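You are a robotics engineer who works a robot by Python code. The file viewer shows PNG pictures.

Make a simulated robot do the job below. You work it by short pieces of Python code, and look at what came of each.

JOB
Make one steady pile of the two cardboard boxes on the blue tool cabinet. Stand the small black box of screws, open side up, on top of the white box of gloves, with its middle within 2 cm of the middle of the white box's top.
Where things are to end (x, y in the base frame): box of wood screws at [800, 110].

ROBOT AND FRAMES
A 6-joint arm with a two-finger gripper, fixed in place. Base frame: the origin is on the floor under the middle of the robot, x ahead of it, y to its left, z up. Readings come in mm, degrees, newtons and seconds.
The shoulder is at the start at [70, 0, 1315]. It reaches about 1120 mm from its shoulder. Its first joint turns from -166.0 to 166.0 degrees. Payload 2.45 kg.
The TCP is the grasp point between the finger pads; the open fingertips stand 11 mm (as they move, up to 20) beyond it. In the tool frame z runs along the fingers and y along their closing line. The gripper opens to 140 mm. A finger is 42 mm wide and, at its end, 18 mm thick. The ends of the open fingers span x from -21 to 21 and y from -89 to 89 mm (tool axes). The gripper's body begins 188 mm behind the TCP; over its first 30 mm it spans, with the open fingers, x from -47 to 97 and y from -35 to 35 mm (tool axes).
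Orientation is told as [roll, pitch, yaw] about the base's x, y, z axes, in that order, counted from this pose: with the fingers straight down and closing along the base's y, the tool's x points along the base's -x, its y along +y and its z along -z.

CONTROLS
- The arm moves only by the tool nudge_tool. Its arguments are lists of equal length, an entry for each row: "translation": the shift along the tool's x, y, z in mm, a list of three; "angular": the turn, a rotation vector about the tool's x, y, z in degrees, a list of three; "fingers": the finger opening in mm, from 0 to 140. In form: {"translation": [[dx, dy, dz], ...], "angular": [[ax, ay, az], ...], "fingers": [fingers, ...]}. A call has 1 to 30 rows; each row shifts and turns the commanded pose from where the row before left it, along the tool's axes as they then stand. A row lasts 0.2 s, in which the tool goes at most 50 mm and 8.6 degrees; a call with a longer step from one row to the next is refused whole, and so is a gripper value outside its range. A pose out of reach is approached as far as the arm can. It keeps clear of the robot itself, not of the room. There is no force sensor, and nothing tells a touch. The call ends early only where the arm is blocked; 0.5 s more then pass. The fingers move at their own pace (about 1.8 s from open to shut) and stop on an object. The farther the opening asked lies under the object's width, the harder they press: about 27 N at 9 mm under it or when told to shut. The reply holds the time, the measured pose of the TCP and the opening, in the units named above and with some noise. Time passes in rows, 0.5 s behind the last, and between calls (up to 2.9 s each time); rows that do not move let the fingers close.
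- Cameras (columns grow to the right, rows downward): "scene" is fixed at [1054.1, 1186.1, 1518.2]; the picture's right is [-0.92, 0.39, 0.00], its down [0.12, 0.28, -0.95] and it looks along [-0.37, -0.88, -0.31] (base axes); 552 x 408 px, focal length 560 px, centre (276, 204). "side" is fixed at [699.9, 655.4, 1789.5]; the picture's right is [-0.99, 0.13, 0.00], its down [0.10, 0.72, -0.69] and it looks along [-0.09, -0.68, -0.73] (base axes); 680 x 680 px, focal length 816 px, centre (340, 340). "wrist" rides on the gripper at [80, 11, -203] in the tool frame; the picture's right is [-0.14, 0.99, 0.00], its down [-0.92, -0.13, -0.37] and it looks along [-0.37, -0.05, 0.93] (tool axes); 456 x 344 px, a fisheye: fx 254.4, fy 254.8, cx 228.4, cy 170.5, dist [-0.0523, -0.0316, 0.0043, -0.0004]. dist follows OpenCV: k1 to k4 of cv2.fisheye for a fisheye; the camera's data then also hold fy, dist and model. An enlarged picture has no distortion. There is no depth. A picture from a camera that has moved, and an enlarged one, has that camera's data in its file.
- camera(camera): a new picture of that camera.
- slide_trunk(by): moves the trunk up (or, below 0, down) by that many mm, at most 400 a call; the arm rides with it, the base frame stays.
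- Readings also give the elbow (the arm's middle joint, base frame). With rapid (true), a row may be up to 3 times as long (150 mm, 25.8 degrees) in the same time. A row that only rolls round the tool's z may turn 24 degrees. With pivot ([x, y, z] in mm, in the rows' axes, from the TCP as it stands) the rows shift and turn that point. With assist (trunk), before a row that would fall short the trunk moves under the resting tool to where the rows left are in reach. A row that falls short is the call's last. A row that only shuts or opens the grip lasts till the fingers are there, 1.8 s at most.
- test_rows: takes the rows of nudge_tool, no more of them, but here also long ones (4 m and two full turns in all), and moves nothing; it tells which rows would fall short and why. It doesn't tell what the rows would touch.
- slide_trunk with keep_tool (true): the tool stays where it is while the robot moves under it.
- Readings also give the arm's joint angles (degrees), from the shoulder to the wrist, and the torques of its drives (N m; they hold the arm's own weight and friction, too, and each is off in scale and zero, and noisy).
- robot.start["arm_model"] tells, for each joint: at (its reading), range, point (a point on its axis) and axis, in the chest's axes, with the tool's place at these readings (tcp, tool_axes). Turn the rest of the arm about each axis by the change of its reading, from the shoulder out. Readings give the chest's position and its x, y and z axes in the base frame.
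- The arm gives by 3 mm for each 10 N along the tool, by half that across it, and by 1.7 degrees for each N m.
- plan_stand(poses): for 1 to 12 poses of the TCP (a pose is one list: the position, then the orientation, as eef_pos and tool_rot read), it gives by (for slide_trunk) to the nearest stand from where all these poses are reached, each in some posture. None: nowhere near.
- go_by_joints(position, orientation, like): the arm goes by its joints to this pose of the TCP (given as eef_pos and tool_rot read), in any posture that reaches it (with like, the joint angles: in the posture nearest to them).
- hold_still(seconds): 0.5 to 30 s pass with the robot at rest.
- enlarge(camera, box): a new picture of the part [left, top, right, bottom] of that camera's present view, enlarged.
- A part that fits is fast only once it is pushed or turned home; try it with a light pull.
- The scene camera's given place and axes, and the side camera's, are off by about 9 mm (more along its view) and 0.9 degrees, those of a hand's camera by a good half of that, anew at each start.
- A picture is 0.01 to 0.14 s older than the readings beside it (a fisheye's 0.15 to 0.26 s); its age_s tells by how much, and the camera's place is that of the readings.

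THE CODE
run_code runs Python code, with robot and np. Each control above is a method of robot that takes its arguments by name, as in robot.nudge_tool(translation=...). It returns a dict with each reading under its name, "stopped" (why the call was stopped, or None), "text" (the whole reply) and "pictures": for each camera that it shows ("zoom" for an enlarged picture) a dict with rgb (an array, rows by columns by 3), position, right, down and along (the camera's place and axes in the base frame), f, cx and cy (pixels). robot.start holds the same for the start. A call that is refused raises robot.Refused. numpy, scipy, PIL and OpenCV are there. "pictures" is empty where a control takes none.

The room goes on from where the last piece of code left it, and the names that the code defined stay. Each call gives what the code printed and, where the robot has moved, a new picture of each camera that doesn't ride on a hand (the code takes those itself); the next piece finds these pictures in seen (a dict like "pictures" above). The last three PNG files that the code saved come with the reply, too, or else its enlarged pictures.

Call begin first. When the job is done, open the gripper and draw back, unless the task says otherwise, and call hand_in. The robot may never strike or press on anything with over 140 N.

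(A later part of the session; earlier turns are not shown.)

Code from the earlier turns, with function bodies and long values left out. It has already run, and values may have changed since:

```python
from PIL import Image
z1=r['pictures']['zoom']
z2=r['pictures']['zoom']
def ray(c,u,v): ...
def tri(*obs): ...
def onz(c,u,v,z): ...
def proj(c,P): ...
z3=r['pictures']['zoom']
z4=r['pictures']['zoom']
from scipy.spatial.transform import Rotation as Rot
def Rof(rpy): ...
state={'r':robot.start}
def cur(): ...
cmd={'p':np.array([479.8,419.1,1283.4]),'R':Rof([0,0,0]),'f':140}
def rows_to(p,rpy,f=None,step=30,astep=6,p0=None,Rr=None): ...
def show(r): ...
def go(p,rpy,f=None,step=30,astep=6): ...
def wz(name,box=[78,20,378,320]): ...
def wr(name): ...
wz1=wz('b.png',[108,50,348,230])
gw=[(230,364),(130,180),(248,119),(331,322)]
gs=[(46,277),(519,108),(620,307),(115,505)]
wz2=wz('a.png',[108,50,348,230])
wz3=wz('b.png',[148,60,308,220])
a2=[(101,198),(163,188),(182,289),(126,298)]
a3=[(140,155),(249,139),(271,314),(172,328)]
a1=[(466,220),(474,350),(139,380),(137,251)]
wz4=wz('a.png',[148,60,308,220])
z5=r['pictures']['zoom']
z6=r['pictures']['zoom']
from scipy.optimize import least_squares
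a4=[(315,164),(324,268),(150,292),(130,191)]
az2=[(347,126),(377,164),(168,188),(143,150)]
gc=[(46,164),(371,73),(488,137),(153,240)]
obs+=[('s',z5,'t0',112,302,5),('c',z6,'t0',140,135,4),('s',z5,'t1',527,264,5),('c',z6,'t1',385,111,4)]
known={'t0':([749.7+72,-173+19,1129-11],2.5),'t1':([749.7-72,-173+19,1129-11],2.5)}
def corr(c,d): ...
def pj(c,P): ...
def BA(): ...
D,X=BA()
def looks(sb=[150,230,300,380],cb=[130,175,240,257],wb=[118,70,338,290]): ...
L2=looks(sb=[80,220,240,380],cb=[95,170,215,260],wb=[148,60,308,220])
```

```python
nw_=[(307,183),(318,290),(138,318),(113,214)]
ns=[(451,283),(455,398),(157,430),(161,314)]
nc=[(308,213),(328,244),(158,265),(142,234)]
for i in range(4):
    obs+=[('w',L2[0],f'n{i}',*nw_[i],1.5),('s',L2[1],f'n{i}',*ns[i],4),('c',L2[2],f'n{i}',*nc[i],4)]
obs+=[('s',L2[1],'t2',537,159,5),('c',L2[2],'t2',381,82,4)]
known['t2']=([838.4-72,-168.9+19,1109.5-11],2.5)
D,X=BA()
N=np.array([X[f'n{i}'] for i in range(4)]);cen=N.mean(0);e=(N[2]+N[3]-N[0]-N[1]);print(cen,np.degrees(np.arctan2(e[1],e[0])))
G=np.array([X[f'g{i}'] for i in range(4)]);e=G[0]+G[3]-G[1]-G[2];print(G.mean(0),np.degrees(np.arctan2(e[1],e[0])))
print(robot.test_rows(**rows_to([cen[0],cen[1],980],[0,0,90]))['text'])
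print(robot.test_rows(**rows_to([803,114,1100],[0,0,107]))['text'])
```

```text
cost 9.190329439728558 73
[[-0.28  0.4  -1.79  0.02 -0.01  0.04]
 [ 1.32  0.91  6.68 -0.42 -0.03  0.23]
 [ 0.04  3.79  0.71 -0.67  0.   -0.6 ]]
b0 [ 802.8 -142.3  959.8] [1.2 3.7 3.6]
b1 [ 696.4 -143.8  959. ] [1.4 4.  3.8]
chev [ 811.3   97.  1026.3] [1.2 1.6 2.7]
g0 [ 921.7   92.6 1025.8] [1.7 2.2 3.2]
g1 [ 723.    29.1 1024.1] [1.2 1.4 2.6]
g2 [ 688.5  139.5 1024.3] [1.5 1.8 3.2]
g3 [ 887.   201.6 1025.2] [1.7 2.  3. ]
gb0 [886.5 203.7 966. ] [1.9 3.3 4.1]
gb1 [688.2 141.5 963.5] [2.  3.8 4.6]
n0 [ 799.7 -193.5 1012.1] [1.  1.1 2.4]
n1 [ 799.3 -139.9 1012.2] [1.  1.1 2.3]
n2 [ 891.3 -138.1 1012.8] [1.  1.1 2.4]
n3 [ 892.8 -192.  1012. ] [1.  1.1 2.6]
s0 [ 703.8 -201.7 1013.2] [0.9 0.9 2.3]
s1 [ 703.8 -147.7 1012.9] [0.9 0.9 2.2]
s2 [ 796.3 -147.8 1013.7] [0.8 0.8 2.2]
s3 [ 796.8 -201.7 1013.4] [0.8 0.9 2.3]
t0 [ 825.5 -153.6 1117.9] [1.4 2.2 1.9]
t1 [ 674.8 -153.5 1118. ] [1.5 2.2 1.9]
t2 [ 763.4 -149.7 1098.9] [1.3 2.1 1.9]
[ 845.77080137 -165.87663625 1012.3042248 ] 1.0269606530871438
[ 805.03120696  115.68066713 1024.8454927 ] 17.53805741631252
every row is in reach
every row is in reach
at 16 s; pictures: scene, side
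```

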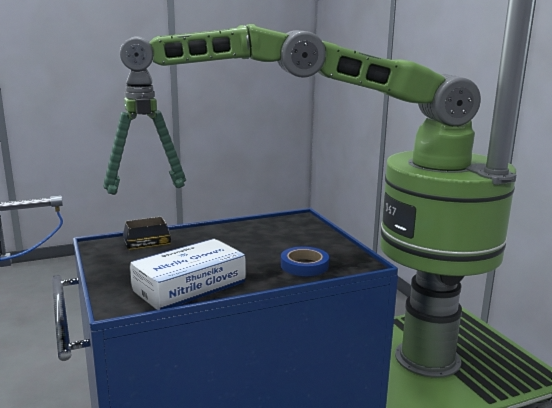

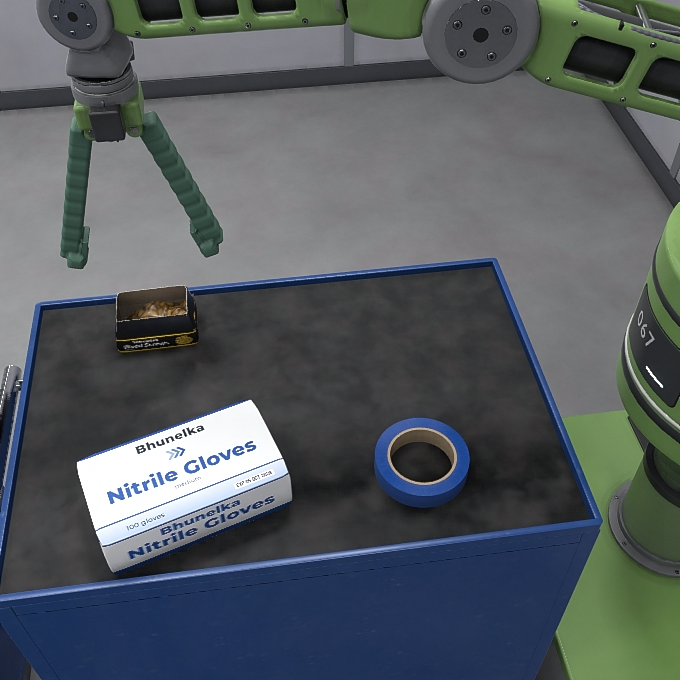

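```python
go([846,-165.5,1040],[0,0,91.1],step=15)
L3=looks(sb=[70,230,240,400],cb=[95,180,215,270])
```

```text
{'time': 17.7, 'eef_pos': [846.6, -164.2, 1037.8], 'tool_rot': [0.3, -0.1, 90.9], 'gripper_width': 140.0, 'joint angles': [12.0, 73.1, 0.0, 28.5, 0.1, 78.6, -102.9], 'joint torques': [2.04, -35.08, -1.38, -10.95, -0.04, -0.19, 0.19], 'stopped': None}
at 18 s; pictures: scene, side, a.png, b.png, c.png
```

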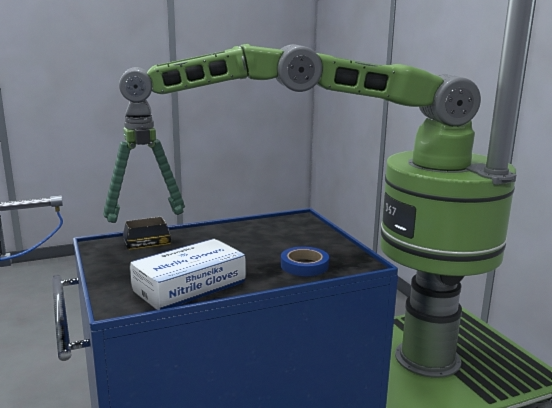

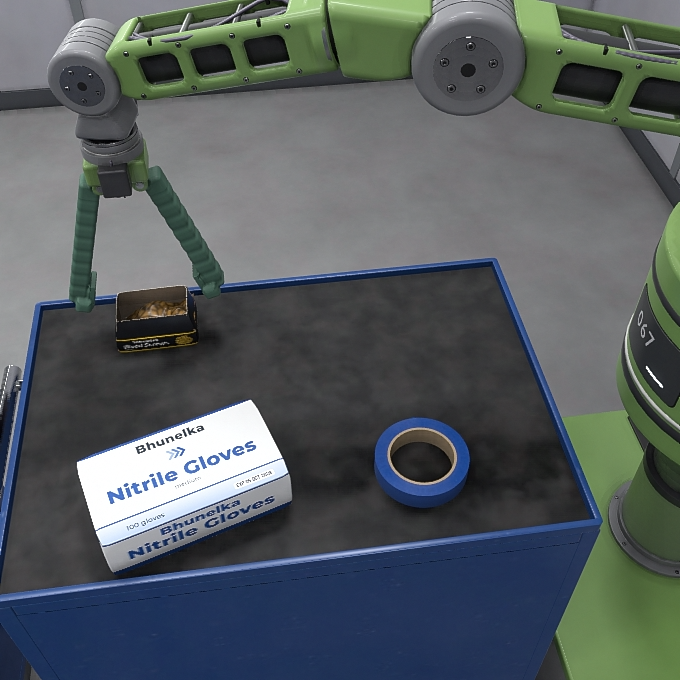

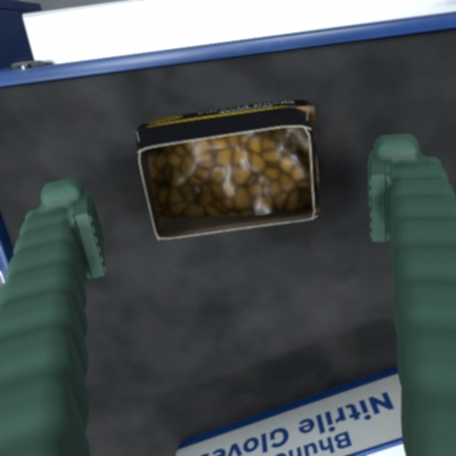

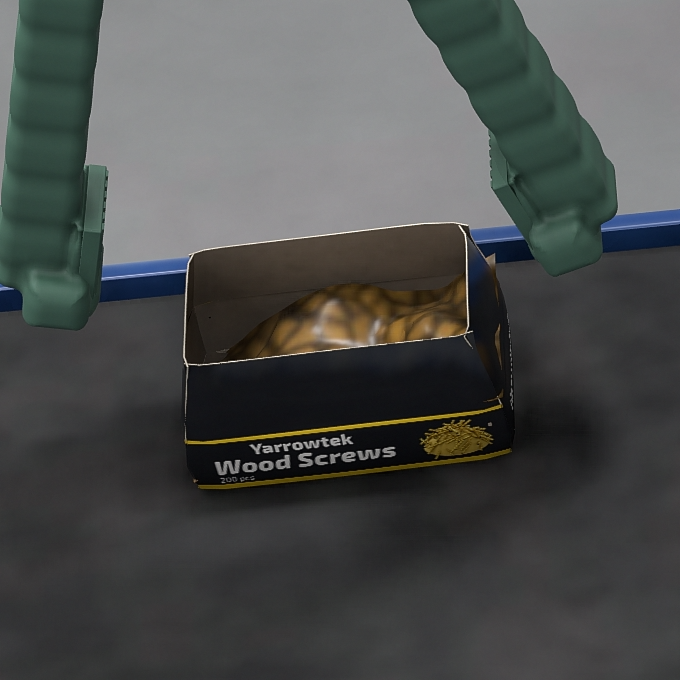

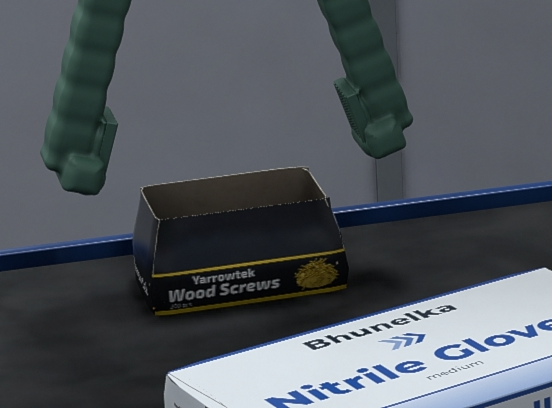

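```python
go([845.5,-166,985],[0,0,91.1],step=10)
L4=looks(sb=[70,230,240,400],cb=[95,180,215,270])
```

```text
{'time': 19.3, 'eef_pos': [844.9, -167.2, 982.1], 'tool_rot': [0.3, -0.2, 90.9], 'gripper_width': 140.0, 'joint angles': [12.1, 76.4, 0.0, 30.1, 0.1, 73.7, -103.0], 'joint torques': [2.5, -35.1, -1.5, -10.23, 0.07, -0.29, 0.26], 'stopped': None}
at 19 s; pictures: scene, side, a.png, b.png, c.png
```

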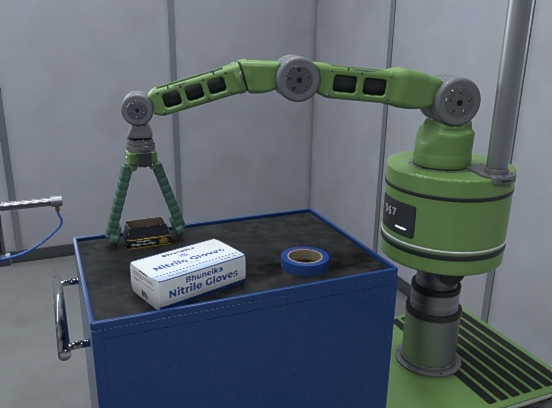

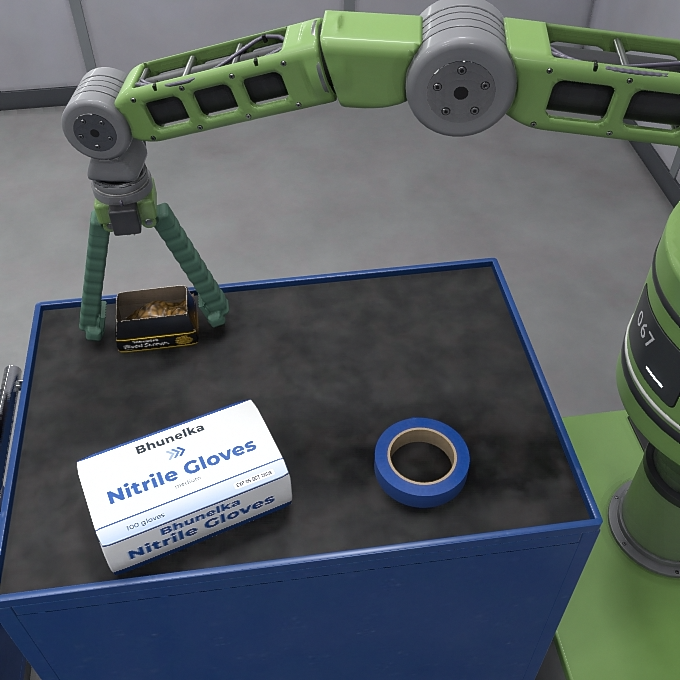

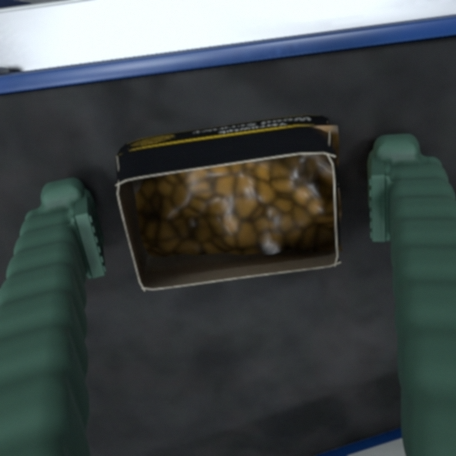

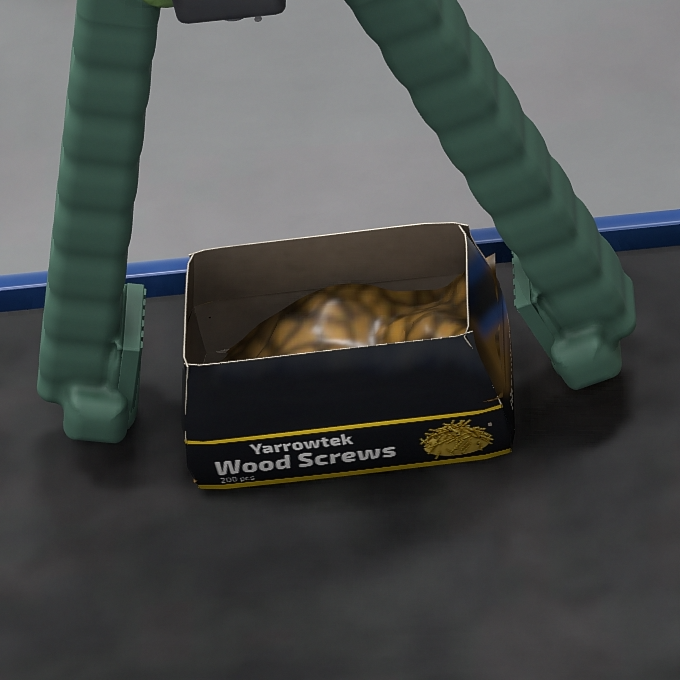

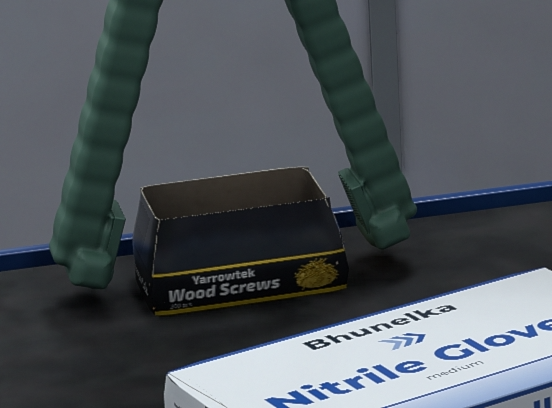

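```python
def grip(fs):
    r=robot.nudge_tool(translation=[[0,0,0]]*len(fs),angular=[[0,0,0]]*len(fs),fingers=list(fs));cmd['f']=fs[-1];state['r']=r;show(r);return r
grip([128,118,112])
grip([108,104,100,96,92,92])
L5=looks(sb=[70,230,240,400],cb=[95,180,215,270])
```

```text
{'time': 20.6, 'eef_pos': [845.3, -167.2, 982.4], 'tool_rot': [0.2, -0.1, 90.9], 'gripper_width': 112.3, 'joint angles': [12.1, 76.3, 0.0, 30.2, 0.1, 73.6, -103.0], 'joint torques': [2.04, -34.52, -1.17, -9.64, -0.03, -0.06, 0.23], 'stopped': None}
{'time': 23.7, 'eef_pos': [844.9, -167.1, 982.4], 'tool_rot': [0.3, -0.1, 90.9], 'gripper_width': 112.3, 'joint angles': [12.1, 76.3, 0.0, 30.2, 0.1, 73.6, -103.1], 'joint torques': [1.56, -33.26, -1.12, -13.23, -0.15, 0.6, 0.42], 'stopped': None}
at 24 s; pictures: scene, side, a.png, b.png, c.png
```

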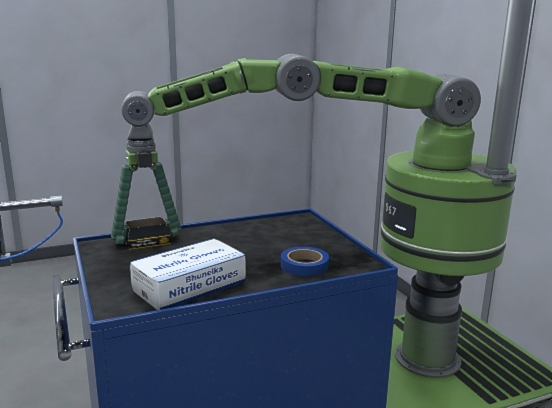

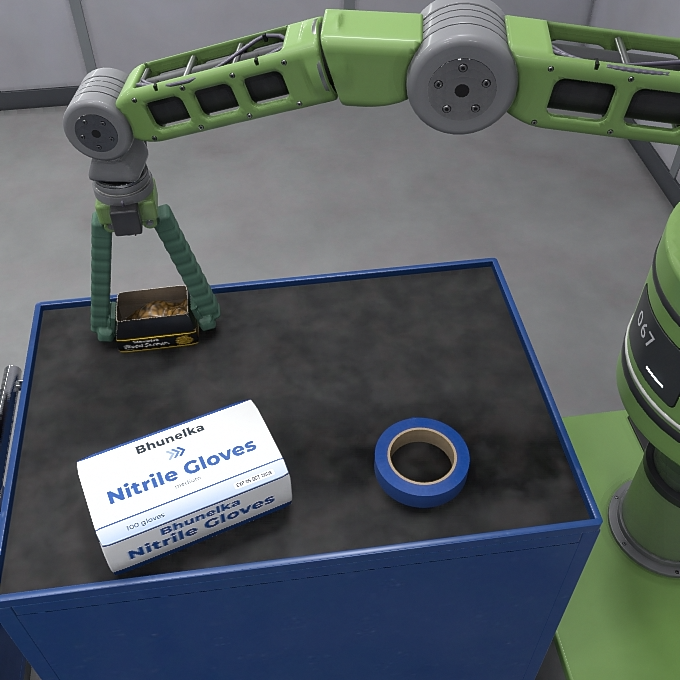

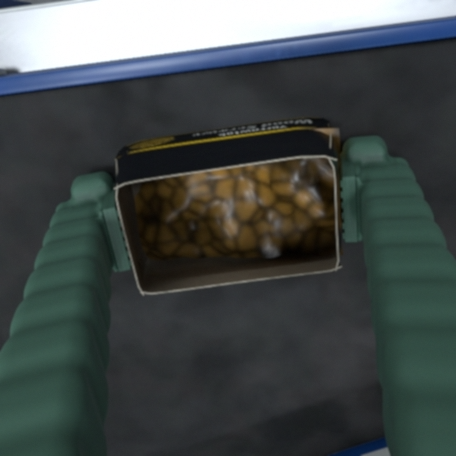

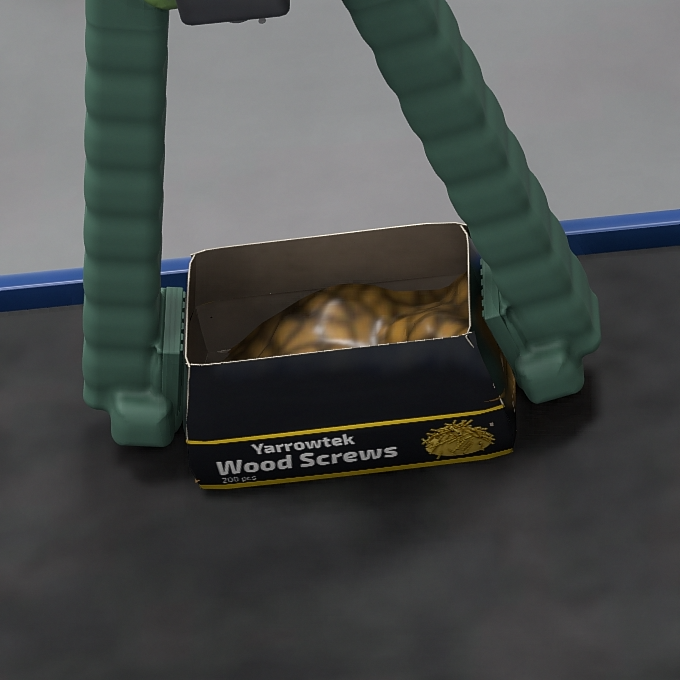

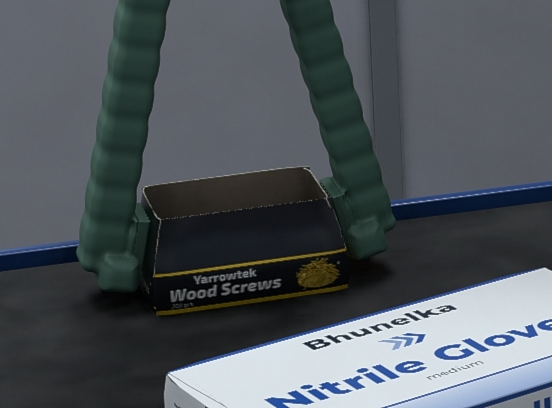

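```python
go([845,-166,1005],[0,0,91.1],step=5)
show(robot.hold_still(seconds=1.0))
L6=looks(sb=[70,230,240,400],cb=[95,180,215,270])
```

```text
{'time': 25.0, 'eef_pos': [845.0, -164.7, 1004.5], 'tool_rot': [0.2, -0.1, 90.9], 'gripper_width': 112.3, 'joint angles': [12.1, 74.7, 0.0, 30.5, 0.1, 75.0, -103.0], 'joint torques': [1.9, -37.49, -1.21, -12.63, -0.02, -0.17, 0.21], 'stopped': None}
{'time': 26.0, 'eef_pos': [843.6, -165.4, 1004.0], 'tool_rot': [0.3, -0.1, 90.9], 'gripper_width': 112.3, 'joint angles': [12.1, 74.8, 0.0, 30.4, 0.1, 75.0, -103.0], 'joint torques': [1.73, -38.82, -1.05, -12.67, 0.04, -0.16, 0.22], 'stopped': None}
at 26 s; pictures: scene, side, a.png, b.png, c.png
```

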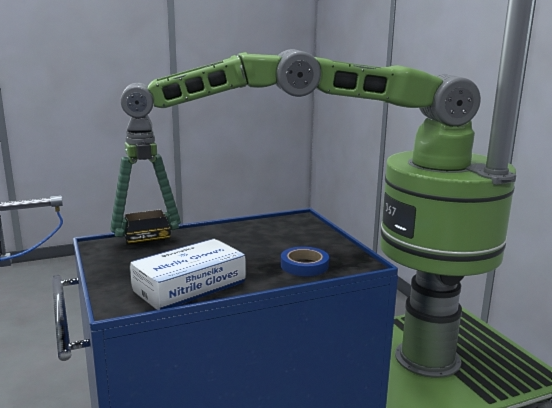

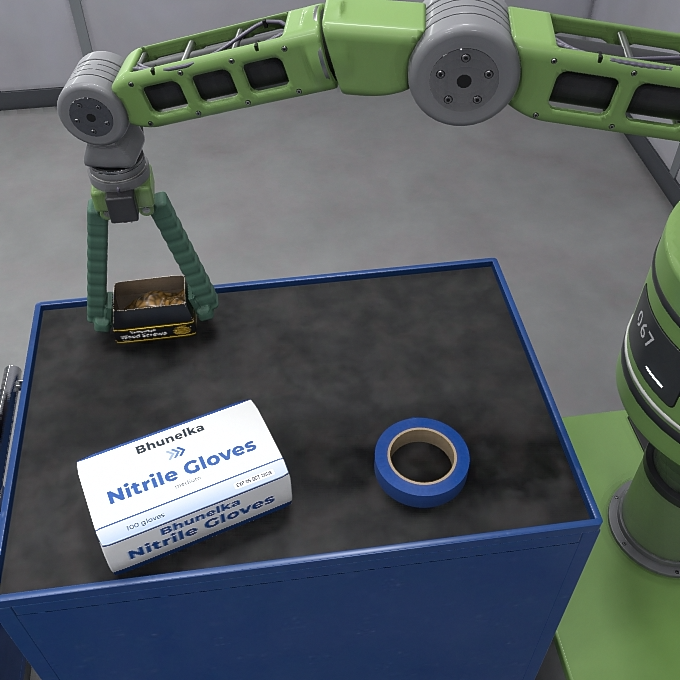

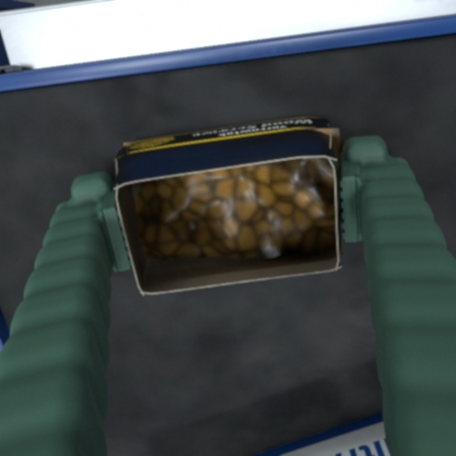

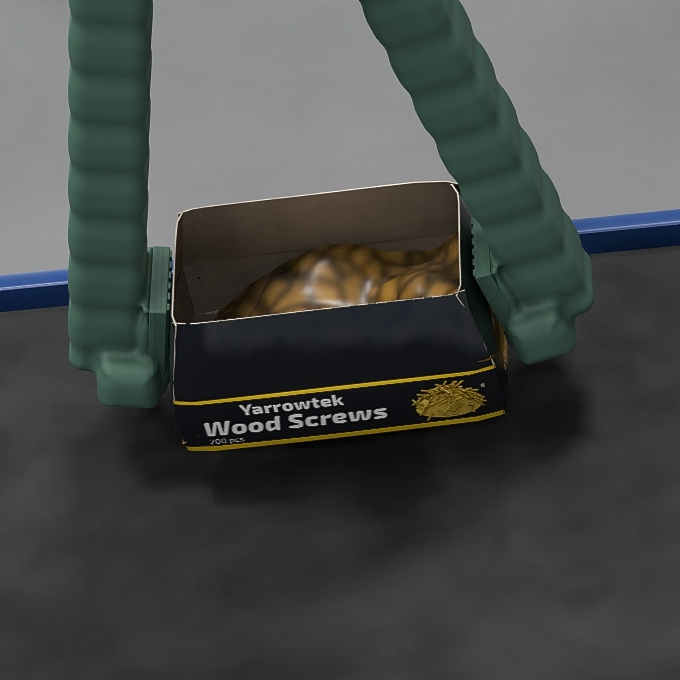

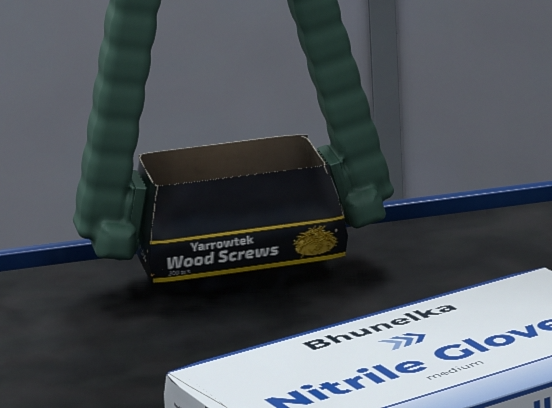

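```python
go([835,-160,1090],[0,0,91.1],step=10)
go([803.5,113,1090],[0,0,107.6],step=14)
show(robot.hold_still(seconds=0.5))
L7=looks(sb=[50,320,310,580],cb=[110,200,270,320],wb=[88,30,368,310])
```

```text
{'time': 28.2, 'eef_pos': [835.3, -159.4, 1088.0], 'tool_rot': [0.3, -0.1, 90.9], 'gripper_width': 112.3, 'joint angles': [11.8, 66.7, 0.0, 34.3, 0.1, 79.2, -102.7], 'joint torques': [2.28, -37.63, -1.0, -12.78, 0.04, -0.1, 0.15], 'stopped': None}
{'time': 32.6, 'eef_pos': [804.2, 112.8, 1088.0], 'tool_rot': [-0.1, 0.0, 107.7], 'gripper_width': 112.3, 'joint angles': [-8.8, 56.5, 0.0, 54.9, -0.1, 68.4, -98.9], 'joint torques': [1.64, -35.17, -1.49, -12.44, 0.02, -0.17, 0.12], 'stopped': None}
{'time': 33.1, 'eef_pos': [804.3, 113.3, 1087.9], 'tool_rot': [-0.2, -0.1, 107.7], 'gripper_width': 112.3, 'joint angles': [-8.8, 56.6, 0.0, 54.9, 0.0, 68.4, -98.9], 'joint torques': [1.94, -35.65, -1.07, -12.14, 0.06, -0.28, 0.15], 'stopped': None}
at 33 s; pictures: scene, side, a.png, b.png, c.png
```

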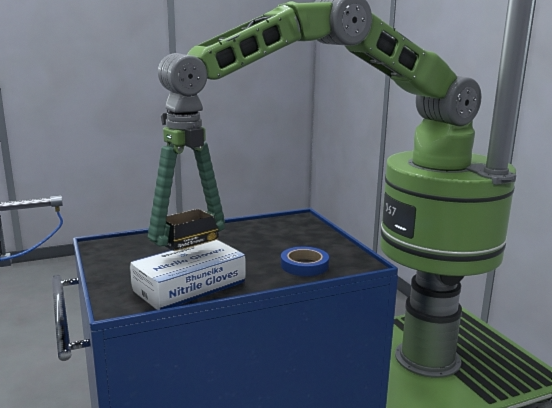

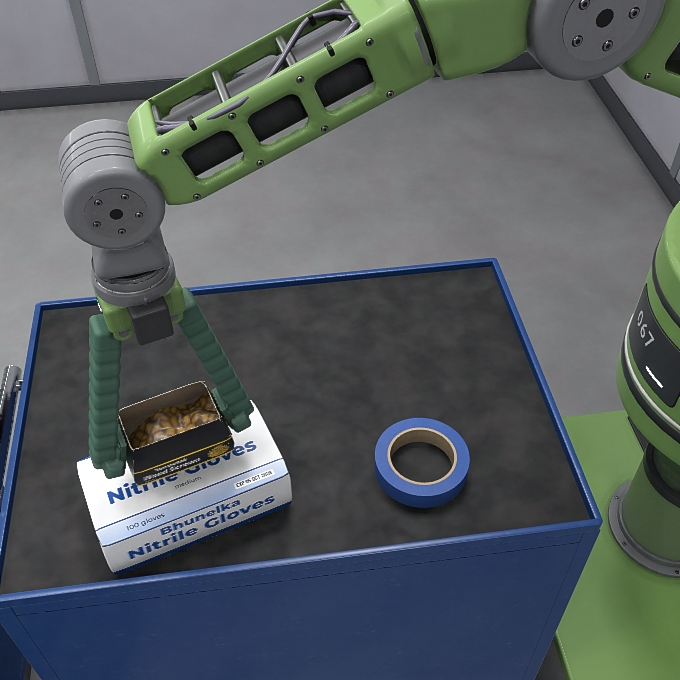

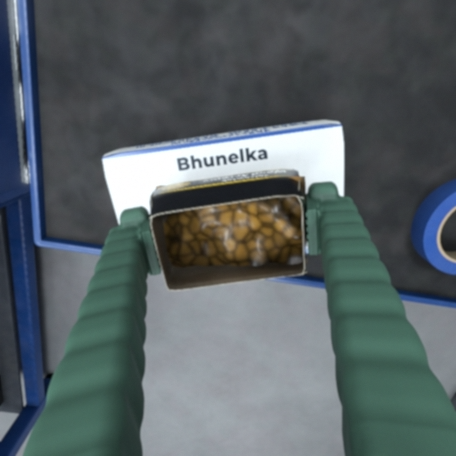

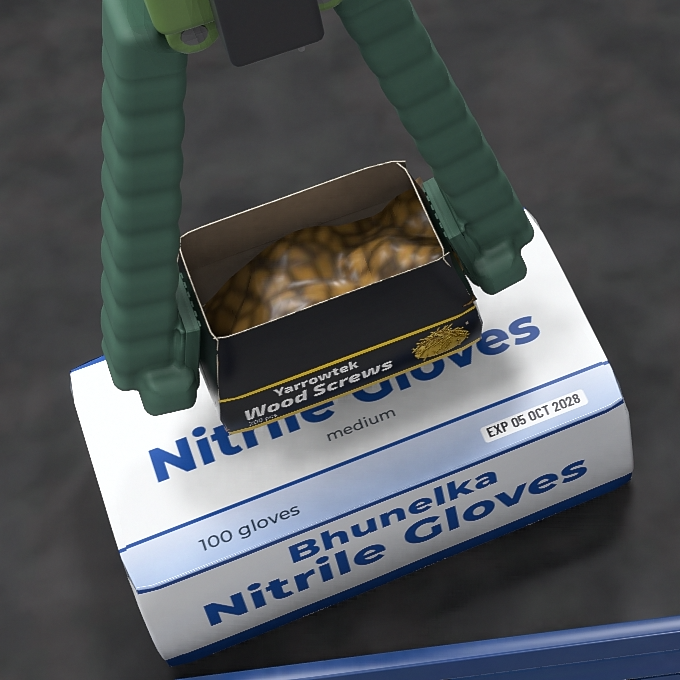

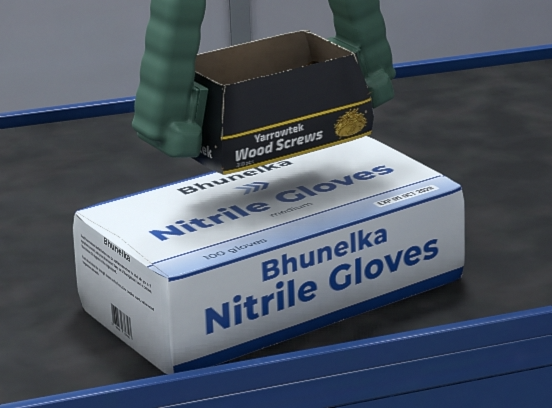

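```python
sS=corr(L7[1],D['s']);sC=corr(L7[2],D['c']);sW=corr(L7[0],D['w'])
print('bottom',tri((sS,231,432),(sC,223,175)),tri((sS,481,335),(sC,372,134)))
T=[tri((sS,*a),(sC,*b),(sW,*c)) for a,b,c in [((404,163),(306,31),(301,196)),((445,254),(354,55),(304,274)),((215,338),(223,85),(169,289)),((180,238),(192,56),(151,214))]]
print(T,np.mean([t[0] for t in T],0))
print('medium',tri((sS,361,424),(sC,293,215)))
print('glove far corners by wrist',onz(sW,103,156,1025),onz(sW,343,124,1025))
go([803.5,113,1060],[0,0,107.6],step=8)
L8=looks(sb=[90,370,270,550],cb=[145,210,235,277],wb=[88,30,368,310])
```

```text
bottom (array([ 844.1,  160.5, 1065.4]), [0.1, 0.1]) (array([ 743.4,  126.3, 1063.6]), [0.7, 0.7])
[(array([ 768.1,   73.6, 1116.7]), [0.7, 0.8, 0.4]), (array([ 752.5,  124.7, 1116.9]), [0.7, 0.7, 0.5]), (array([ 840. ,  152.2, 1117.6]), [1.1, 0.7, 0.6]), (array([ 852.9,  101.6, 1119.4]), [3.6, 6.0, 3.5])] [ 803.375  113.025 1117.65 ]
medium (array([ 797.9,  134.6, 1021.3]), [1.2, 1.2])
glove far corners by wrist [ 920.8   88.6 1025. ] [ 722.6   27.9 1025. ]
{'time': 34.3, 'eef_pos': [802.6, 112.6, 1059.1], 'tool_rot': [-0.2, -0.1, 107.7], 'gripper_width': 112.3, 'joint angles': [-8.8, 58.1, 0.0, 56.2, 0.0, 65.5, -98.9], 'joint torques': [2.57, -36.55, -0.95, -11.34, -0.03, -0.33, 0.2], 'stopped': None}
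at 34 s; pictures: scene, side, a.png, b.png, c.png
```

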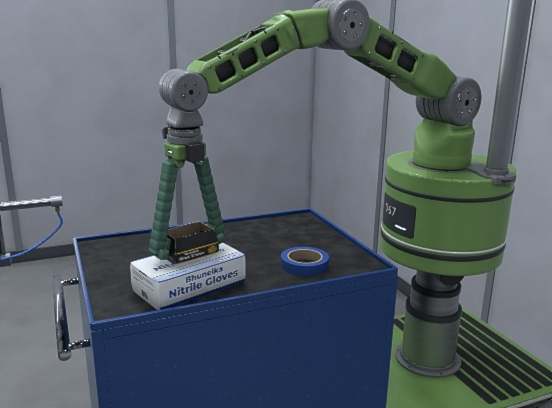

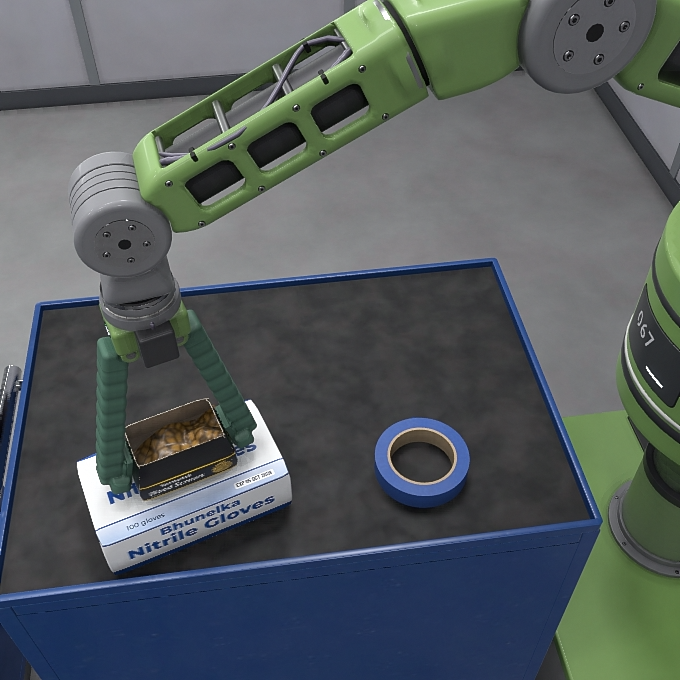

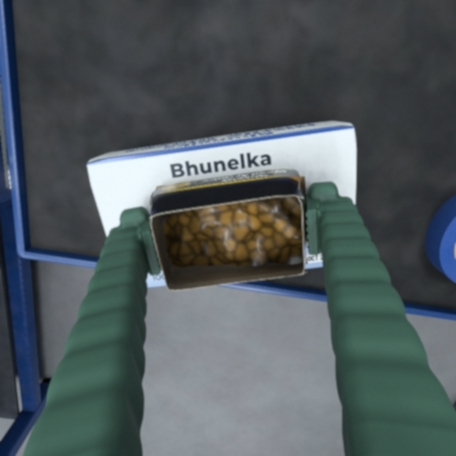

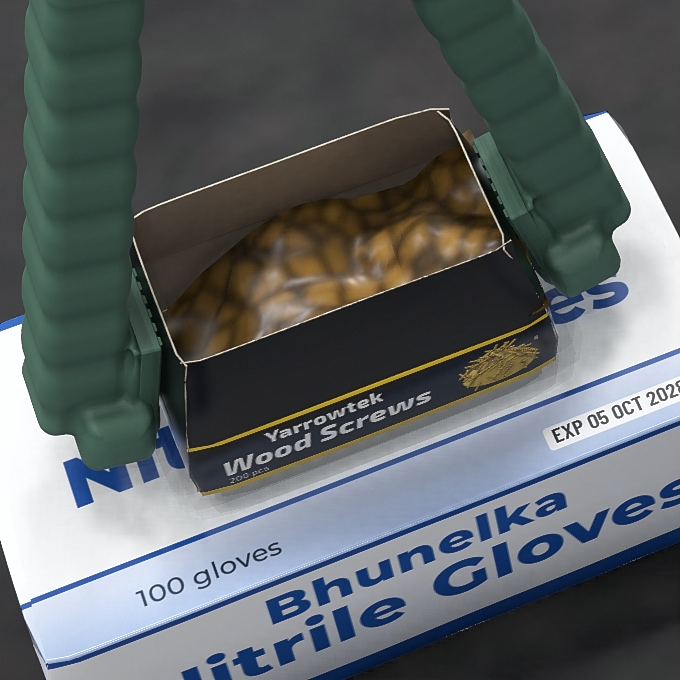

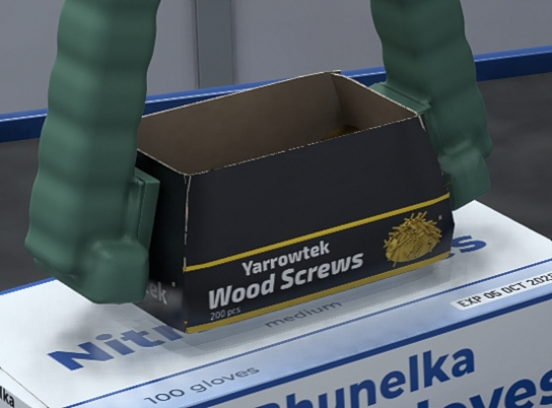

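```python
for z in (1054,1051,1048.5,1046):
    r=go([804,114,z],[0,0,107.6],step=3)
    t=np.mean([robot.hold_still(seconds=0.5)['joint torques'] for _ in range(2)],0);print(z,t.round(2))
    if t[1]>-32.3 and t[3]>-10.3: break
L9=looks(sb=[90,370,270,550],cb=[145,210,235,277],wb=[88,30,368,310])
```

```text
{'time': 35.1, 'eef_pos': [804.6, 114.5, 1051.8], 'tool_rot': [-0.1, 0.0, 107.7], 'gripper_width': 112.3, 'joint angles': [-8.9, 58.7, 0.0, 56.1, 0.0, 65.1, -98.8], 'joint torques': [2.45, -36.78, -1.56, -11.83, 0.05, -0.28, 0.17], 'stopped': None}
1054 [  1.96 -35.82  -1.24 -12.    -0.06  -0.2    0.24]
{'time': 36.6, 'eef_pos': [804.7, 114.4, 1049.6], 'tool_rot': [0.1, 0.0, 107.8], 'gripper_width': 112.3, 'joint angles': [-8.8, 59.2, 0.0, 55.5, 0.1, 65.5, -99.0], 'joint torques': [2.23, -35.69, -1.79, -10.5, 0.01, -0.92, 0.17], 'stopped': None}
1051 [  2.26 -35.52  -1.2  -11.5   -0.14  -0.56   0.16]
{'time': 38.1, 'eef_pos': [804.8, 114.2, 1049.3], 'tool_rot': [0.0, -0.1, 107.7], 'gripper_width': 112.3, 'joint angles': [-8.8, 59.2, 0.0, 55.5, 0.1, 65.4, -98.9], 'joint torques': [2.24, -31.37, -1.44, -10.82, 0.45, -0.44, 0.13], 'stopped': None}
1048.5 [ 1.750e+00 -3.158e+01 -1.290e+00 -1.134e+01  2.000e-02  5.000e-02
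  2.900e-01]
{'time': 39.5, 'eef_pos': [803.0, 114.2, 1047.7], 'tool_rot': [-0.1, 0.1, 107.7], 'gripper_width': 112.3, 'joint angles': [-8.9, 59.1, 0.0, 55.8, -0.1, 65.1, -98.8], 'joint torques': [1.96, -28.24, -0.83, -10.07, 0.22, 0.34, 0.2], 'stopped': None}
1046 [  1.52 -25.94  -1.11 -11.62  -0.16   0.36   0.4 ]
at 41 s; pictures: scene, side, a.png, b.png, c.png
```

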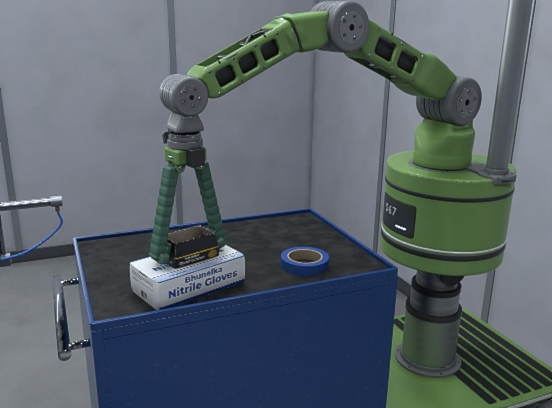

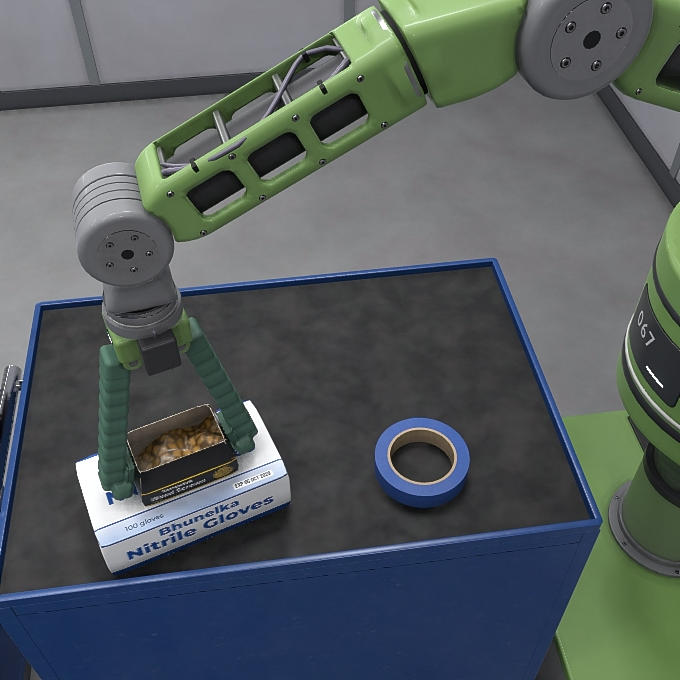

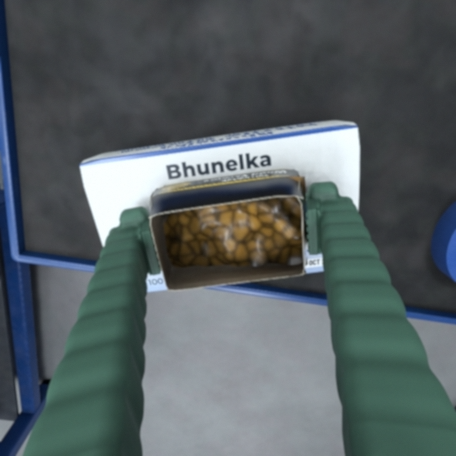

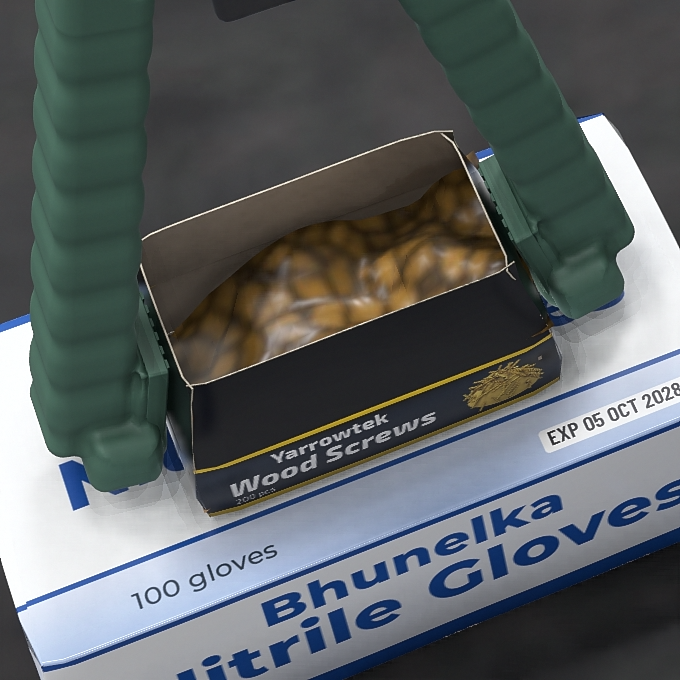

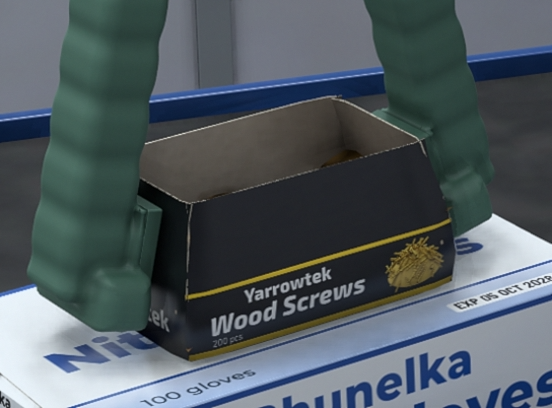

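```python
go([804,114,1047.5],[0,0,107.6],step=3)
grip([106,110,114,118,126,140])
L10=looks(sb=[90,370,270,550],cb=[145,210,235,277],wb=[88,30,368,310])
```

```text
{'time': 41.0, 'eef_pos': [803.5, 114.9, 1048.7], 'tool_rot': [-0.3, 0.0, 107.8], 'gripper_width': 112.8, 'joint angles': [-8.8, 58.8, 0.0, 56.5, 0.1, 64.4, -99.0], 'joint torques': [1.25, -29.42, -1.08, -11.01, -0.15, 0.02, 0.22], 'stopped': None}
{'time': 43.5, 'eef_pos': [803.8, 114.0, 1045.5], 'tool_rot': [-0.1, -0.1, 107.8], 'gripper_width': 140.0, 'joint angles': [-8.8, 59.2, 0.0, 56.1, 0.1, 64.7, -99.1], 'joint torques': [1.97, -32.08, -1.67, -9.68, -0.05, -0.26, 0.19], 'stopped': None}
at 44 s; pictures: scene, side, a.png, b.png, c.png
```

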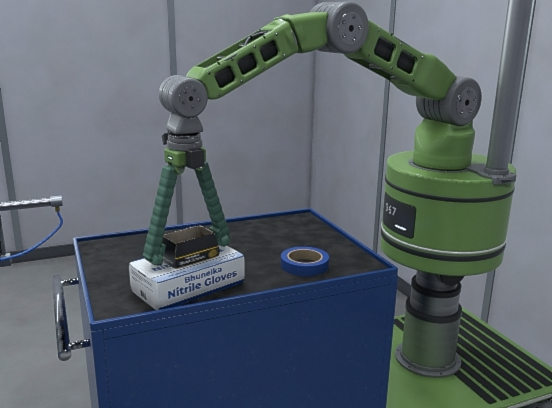

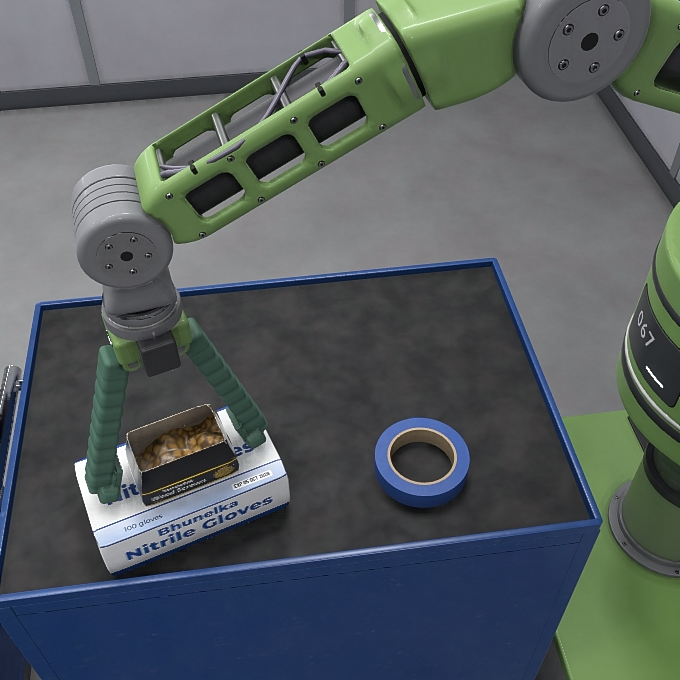

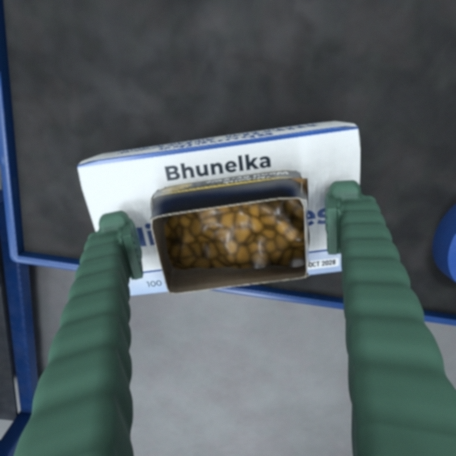

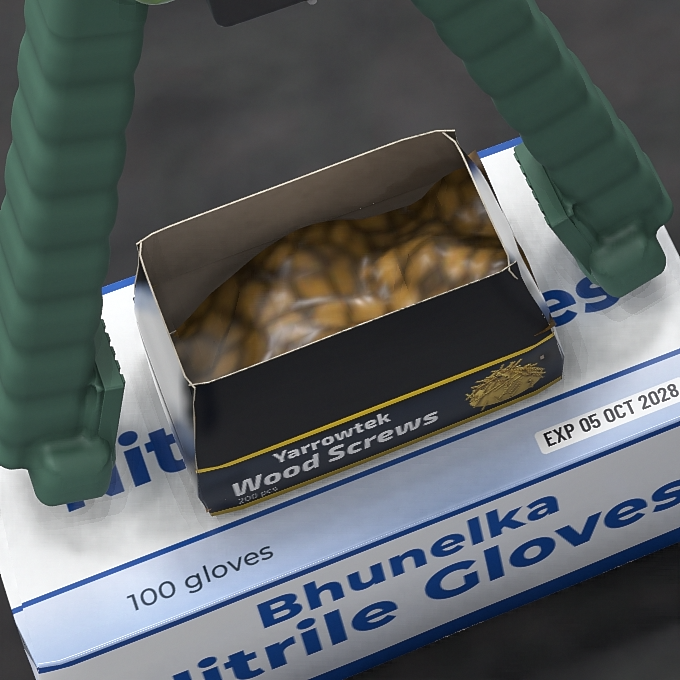

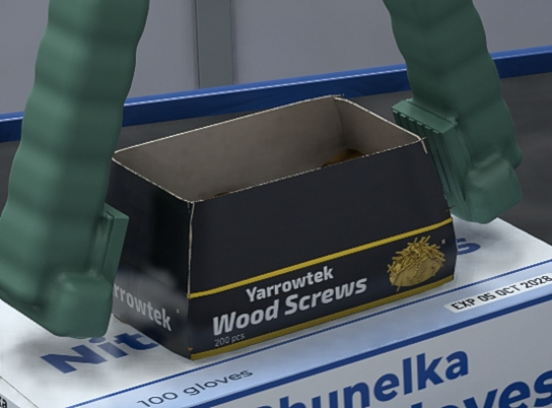

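```python
go([804,114,1160],[0,0,107.6],step=15)
robot.hold_still(seconds=0.5)
Wf=robot.enlarge(camera='wrist',box=[128,40,328,240])['pictures']['zoom'];Image.fromarray(Wf['rgb']).save('a.png')
go([620,114,1230],[0,0,107.6],step=25)
show(robot.hold_still(seconds=4))
Sf=robot.enlarge(camera='side',box=[60,360,310,600])['pictures']['zoom'];Image.fromarray(Sf['rgb']).save('b.png')
Cf=robot.enlarge(camera='scene',box=[115,210,265,320])['pictures']['zoom'];Image.fromarray(Cf['rgb']).save('c.png')
```

```text
{'time': 45.5, 'eef_pos': [803.3, 114.7, 1158.3], 'tool_rot': [-0.2, -0.1, 107.8], 'gripper_width': 140.0, 'joint angles': [-8.9, 53.6, 0.0, 50.0, 0.1, 76.3, -99.0], 'joint torques': [1.75, -30.62, -1.26, -10.64, 0.04, -0.16, 0.16], 'stopped': None}
{'time': 48.0, 'eef_pos': [618.4, 114.4, 1230.6], 'tool_rot': [-0.5, 0.0, 107.8], 'gripper_width': 140.0, 'joint angles': [-11.8, 22.5, 0.0, 93.7, 0.1, 63.3, -96.0], 'joint torques': [1.61, -21.36, -1.43, -9.23, 0.01, -0.24, 0.13], 'stopped': None}
{'time': 52.0, 'eef_pos': [618.4, 114.4, 1230.4], 'tool_rot': [0.0, -0.1, 107.8], 'gripper_width': 140.0, 'joint angles': [-11.8, 22.8, 0.0, 93.3, 0.1, 63.7, -96.1], 'joint torques': [2.01, -20.86, -1.09, -10.12, 0.01, -0.24, 0.21], 'stopped': None}
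at 52 s; pictures: scene, side, a.png, b.png, c.png
```

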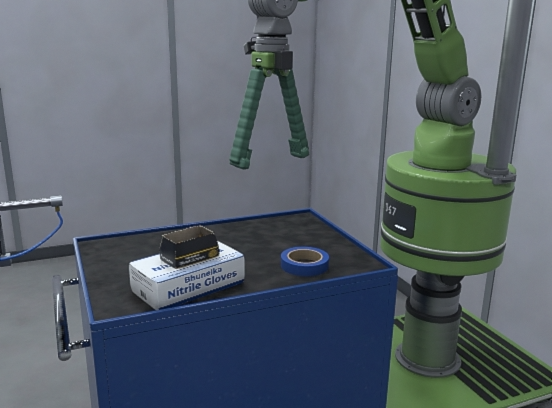

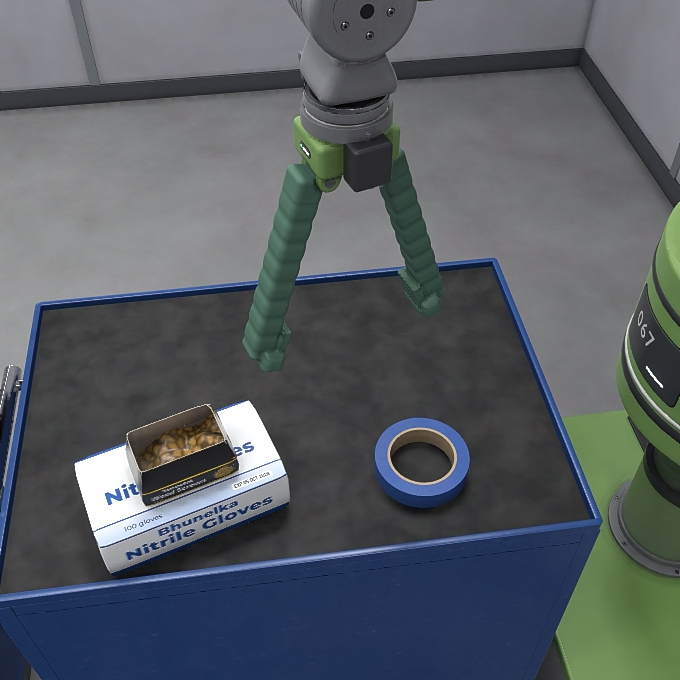

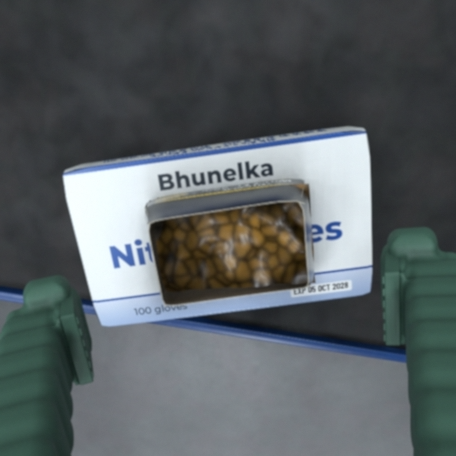

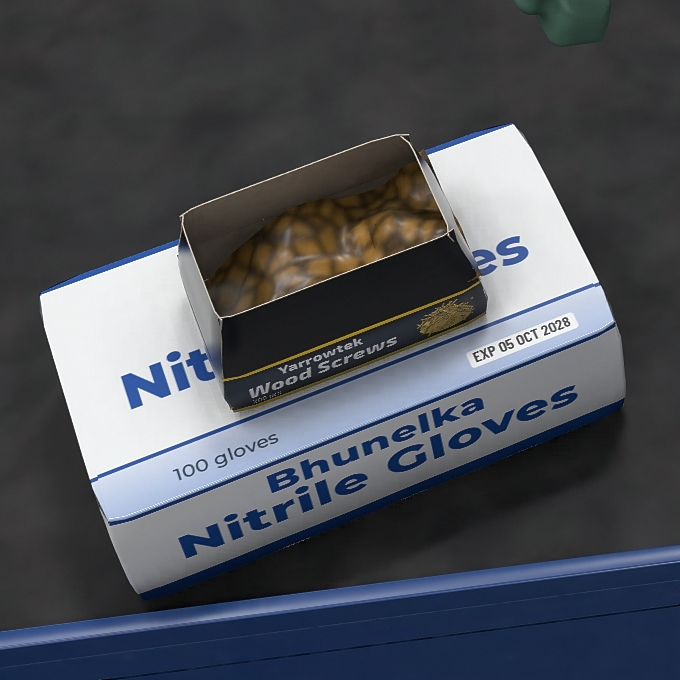

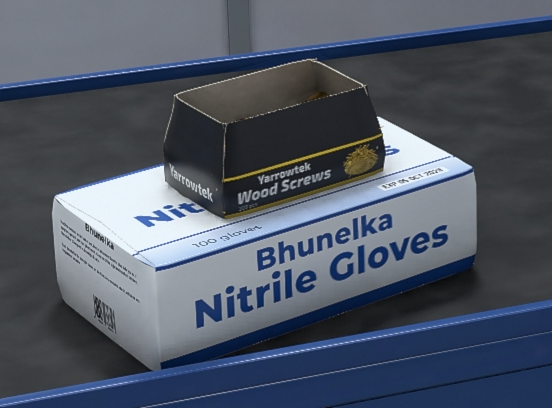

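```python
sS=corr(Sf,D['s']);sC=corr(Cf,D['c']);sW=corr(Wf,D['w'])
T=[tri((sS,*a),(sC,*b),(sW,*c)) for a,b,c in [((407,137),(313,60),(301,202)),((451,231),(364,86),(308,287)),((221,318),(223,124),(167,305)),((183,215),(176,95),(148,223))]]
Gt=[tri((sS,*a),(sW,*c)) for a,c in [((40,293),(63,172)),((513,124),(367,130)),((614,323),(370,293)),((108,523),(103,326))]]
a=np.mean([t[0] for t in T],0);b=np.mean([t[0] for t in Gt],0)
print(T);print(Gt);print(a,b,np.linalg.norm((a-b)[:2]))
```

```text
[(array([ 767.4,   74.6, 1078.3]), [0.7, 0.6, 0.2]), (array([ 751.3,  125.4, 1079. ]), [0.2, 0.3, 0.2]), (array([ 838.5,  153.3, 1079. ]), [0.6, 0.8, 1.1]), (array([ 854.9,  102.7, 1079.3]), [0.5, 0.6, 0.5])]
[(array([ 924.9,   90.8, 1021.7]), [0.1, 0.1]), (array([ 725.5,   28.1, 1022. ]), [0.6, 0.6]), (array([ 691.3,  139.7, 1024.4]), [0.1, 0.1]), (array([ 889.1,  202.6, 1023.3]), [0.7, 0.7])]
[ 803.025  114.    1078.9  ] [ 807.7   115.3  1022.85] 4.852383434972921
at 52 s; pictures: none, as the robot has not moved
```

Request:
hand_in()

```text
Handed in.
```

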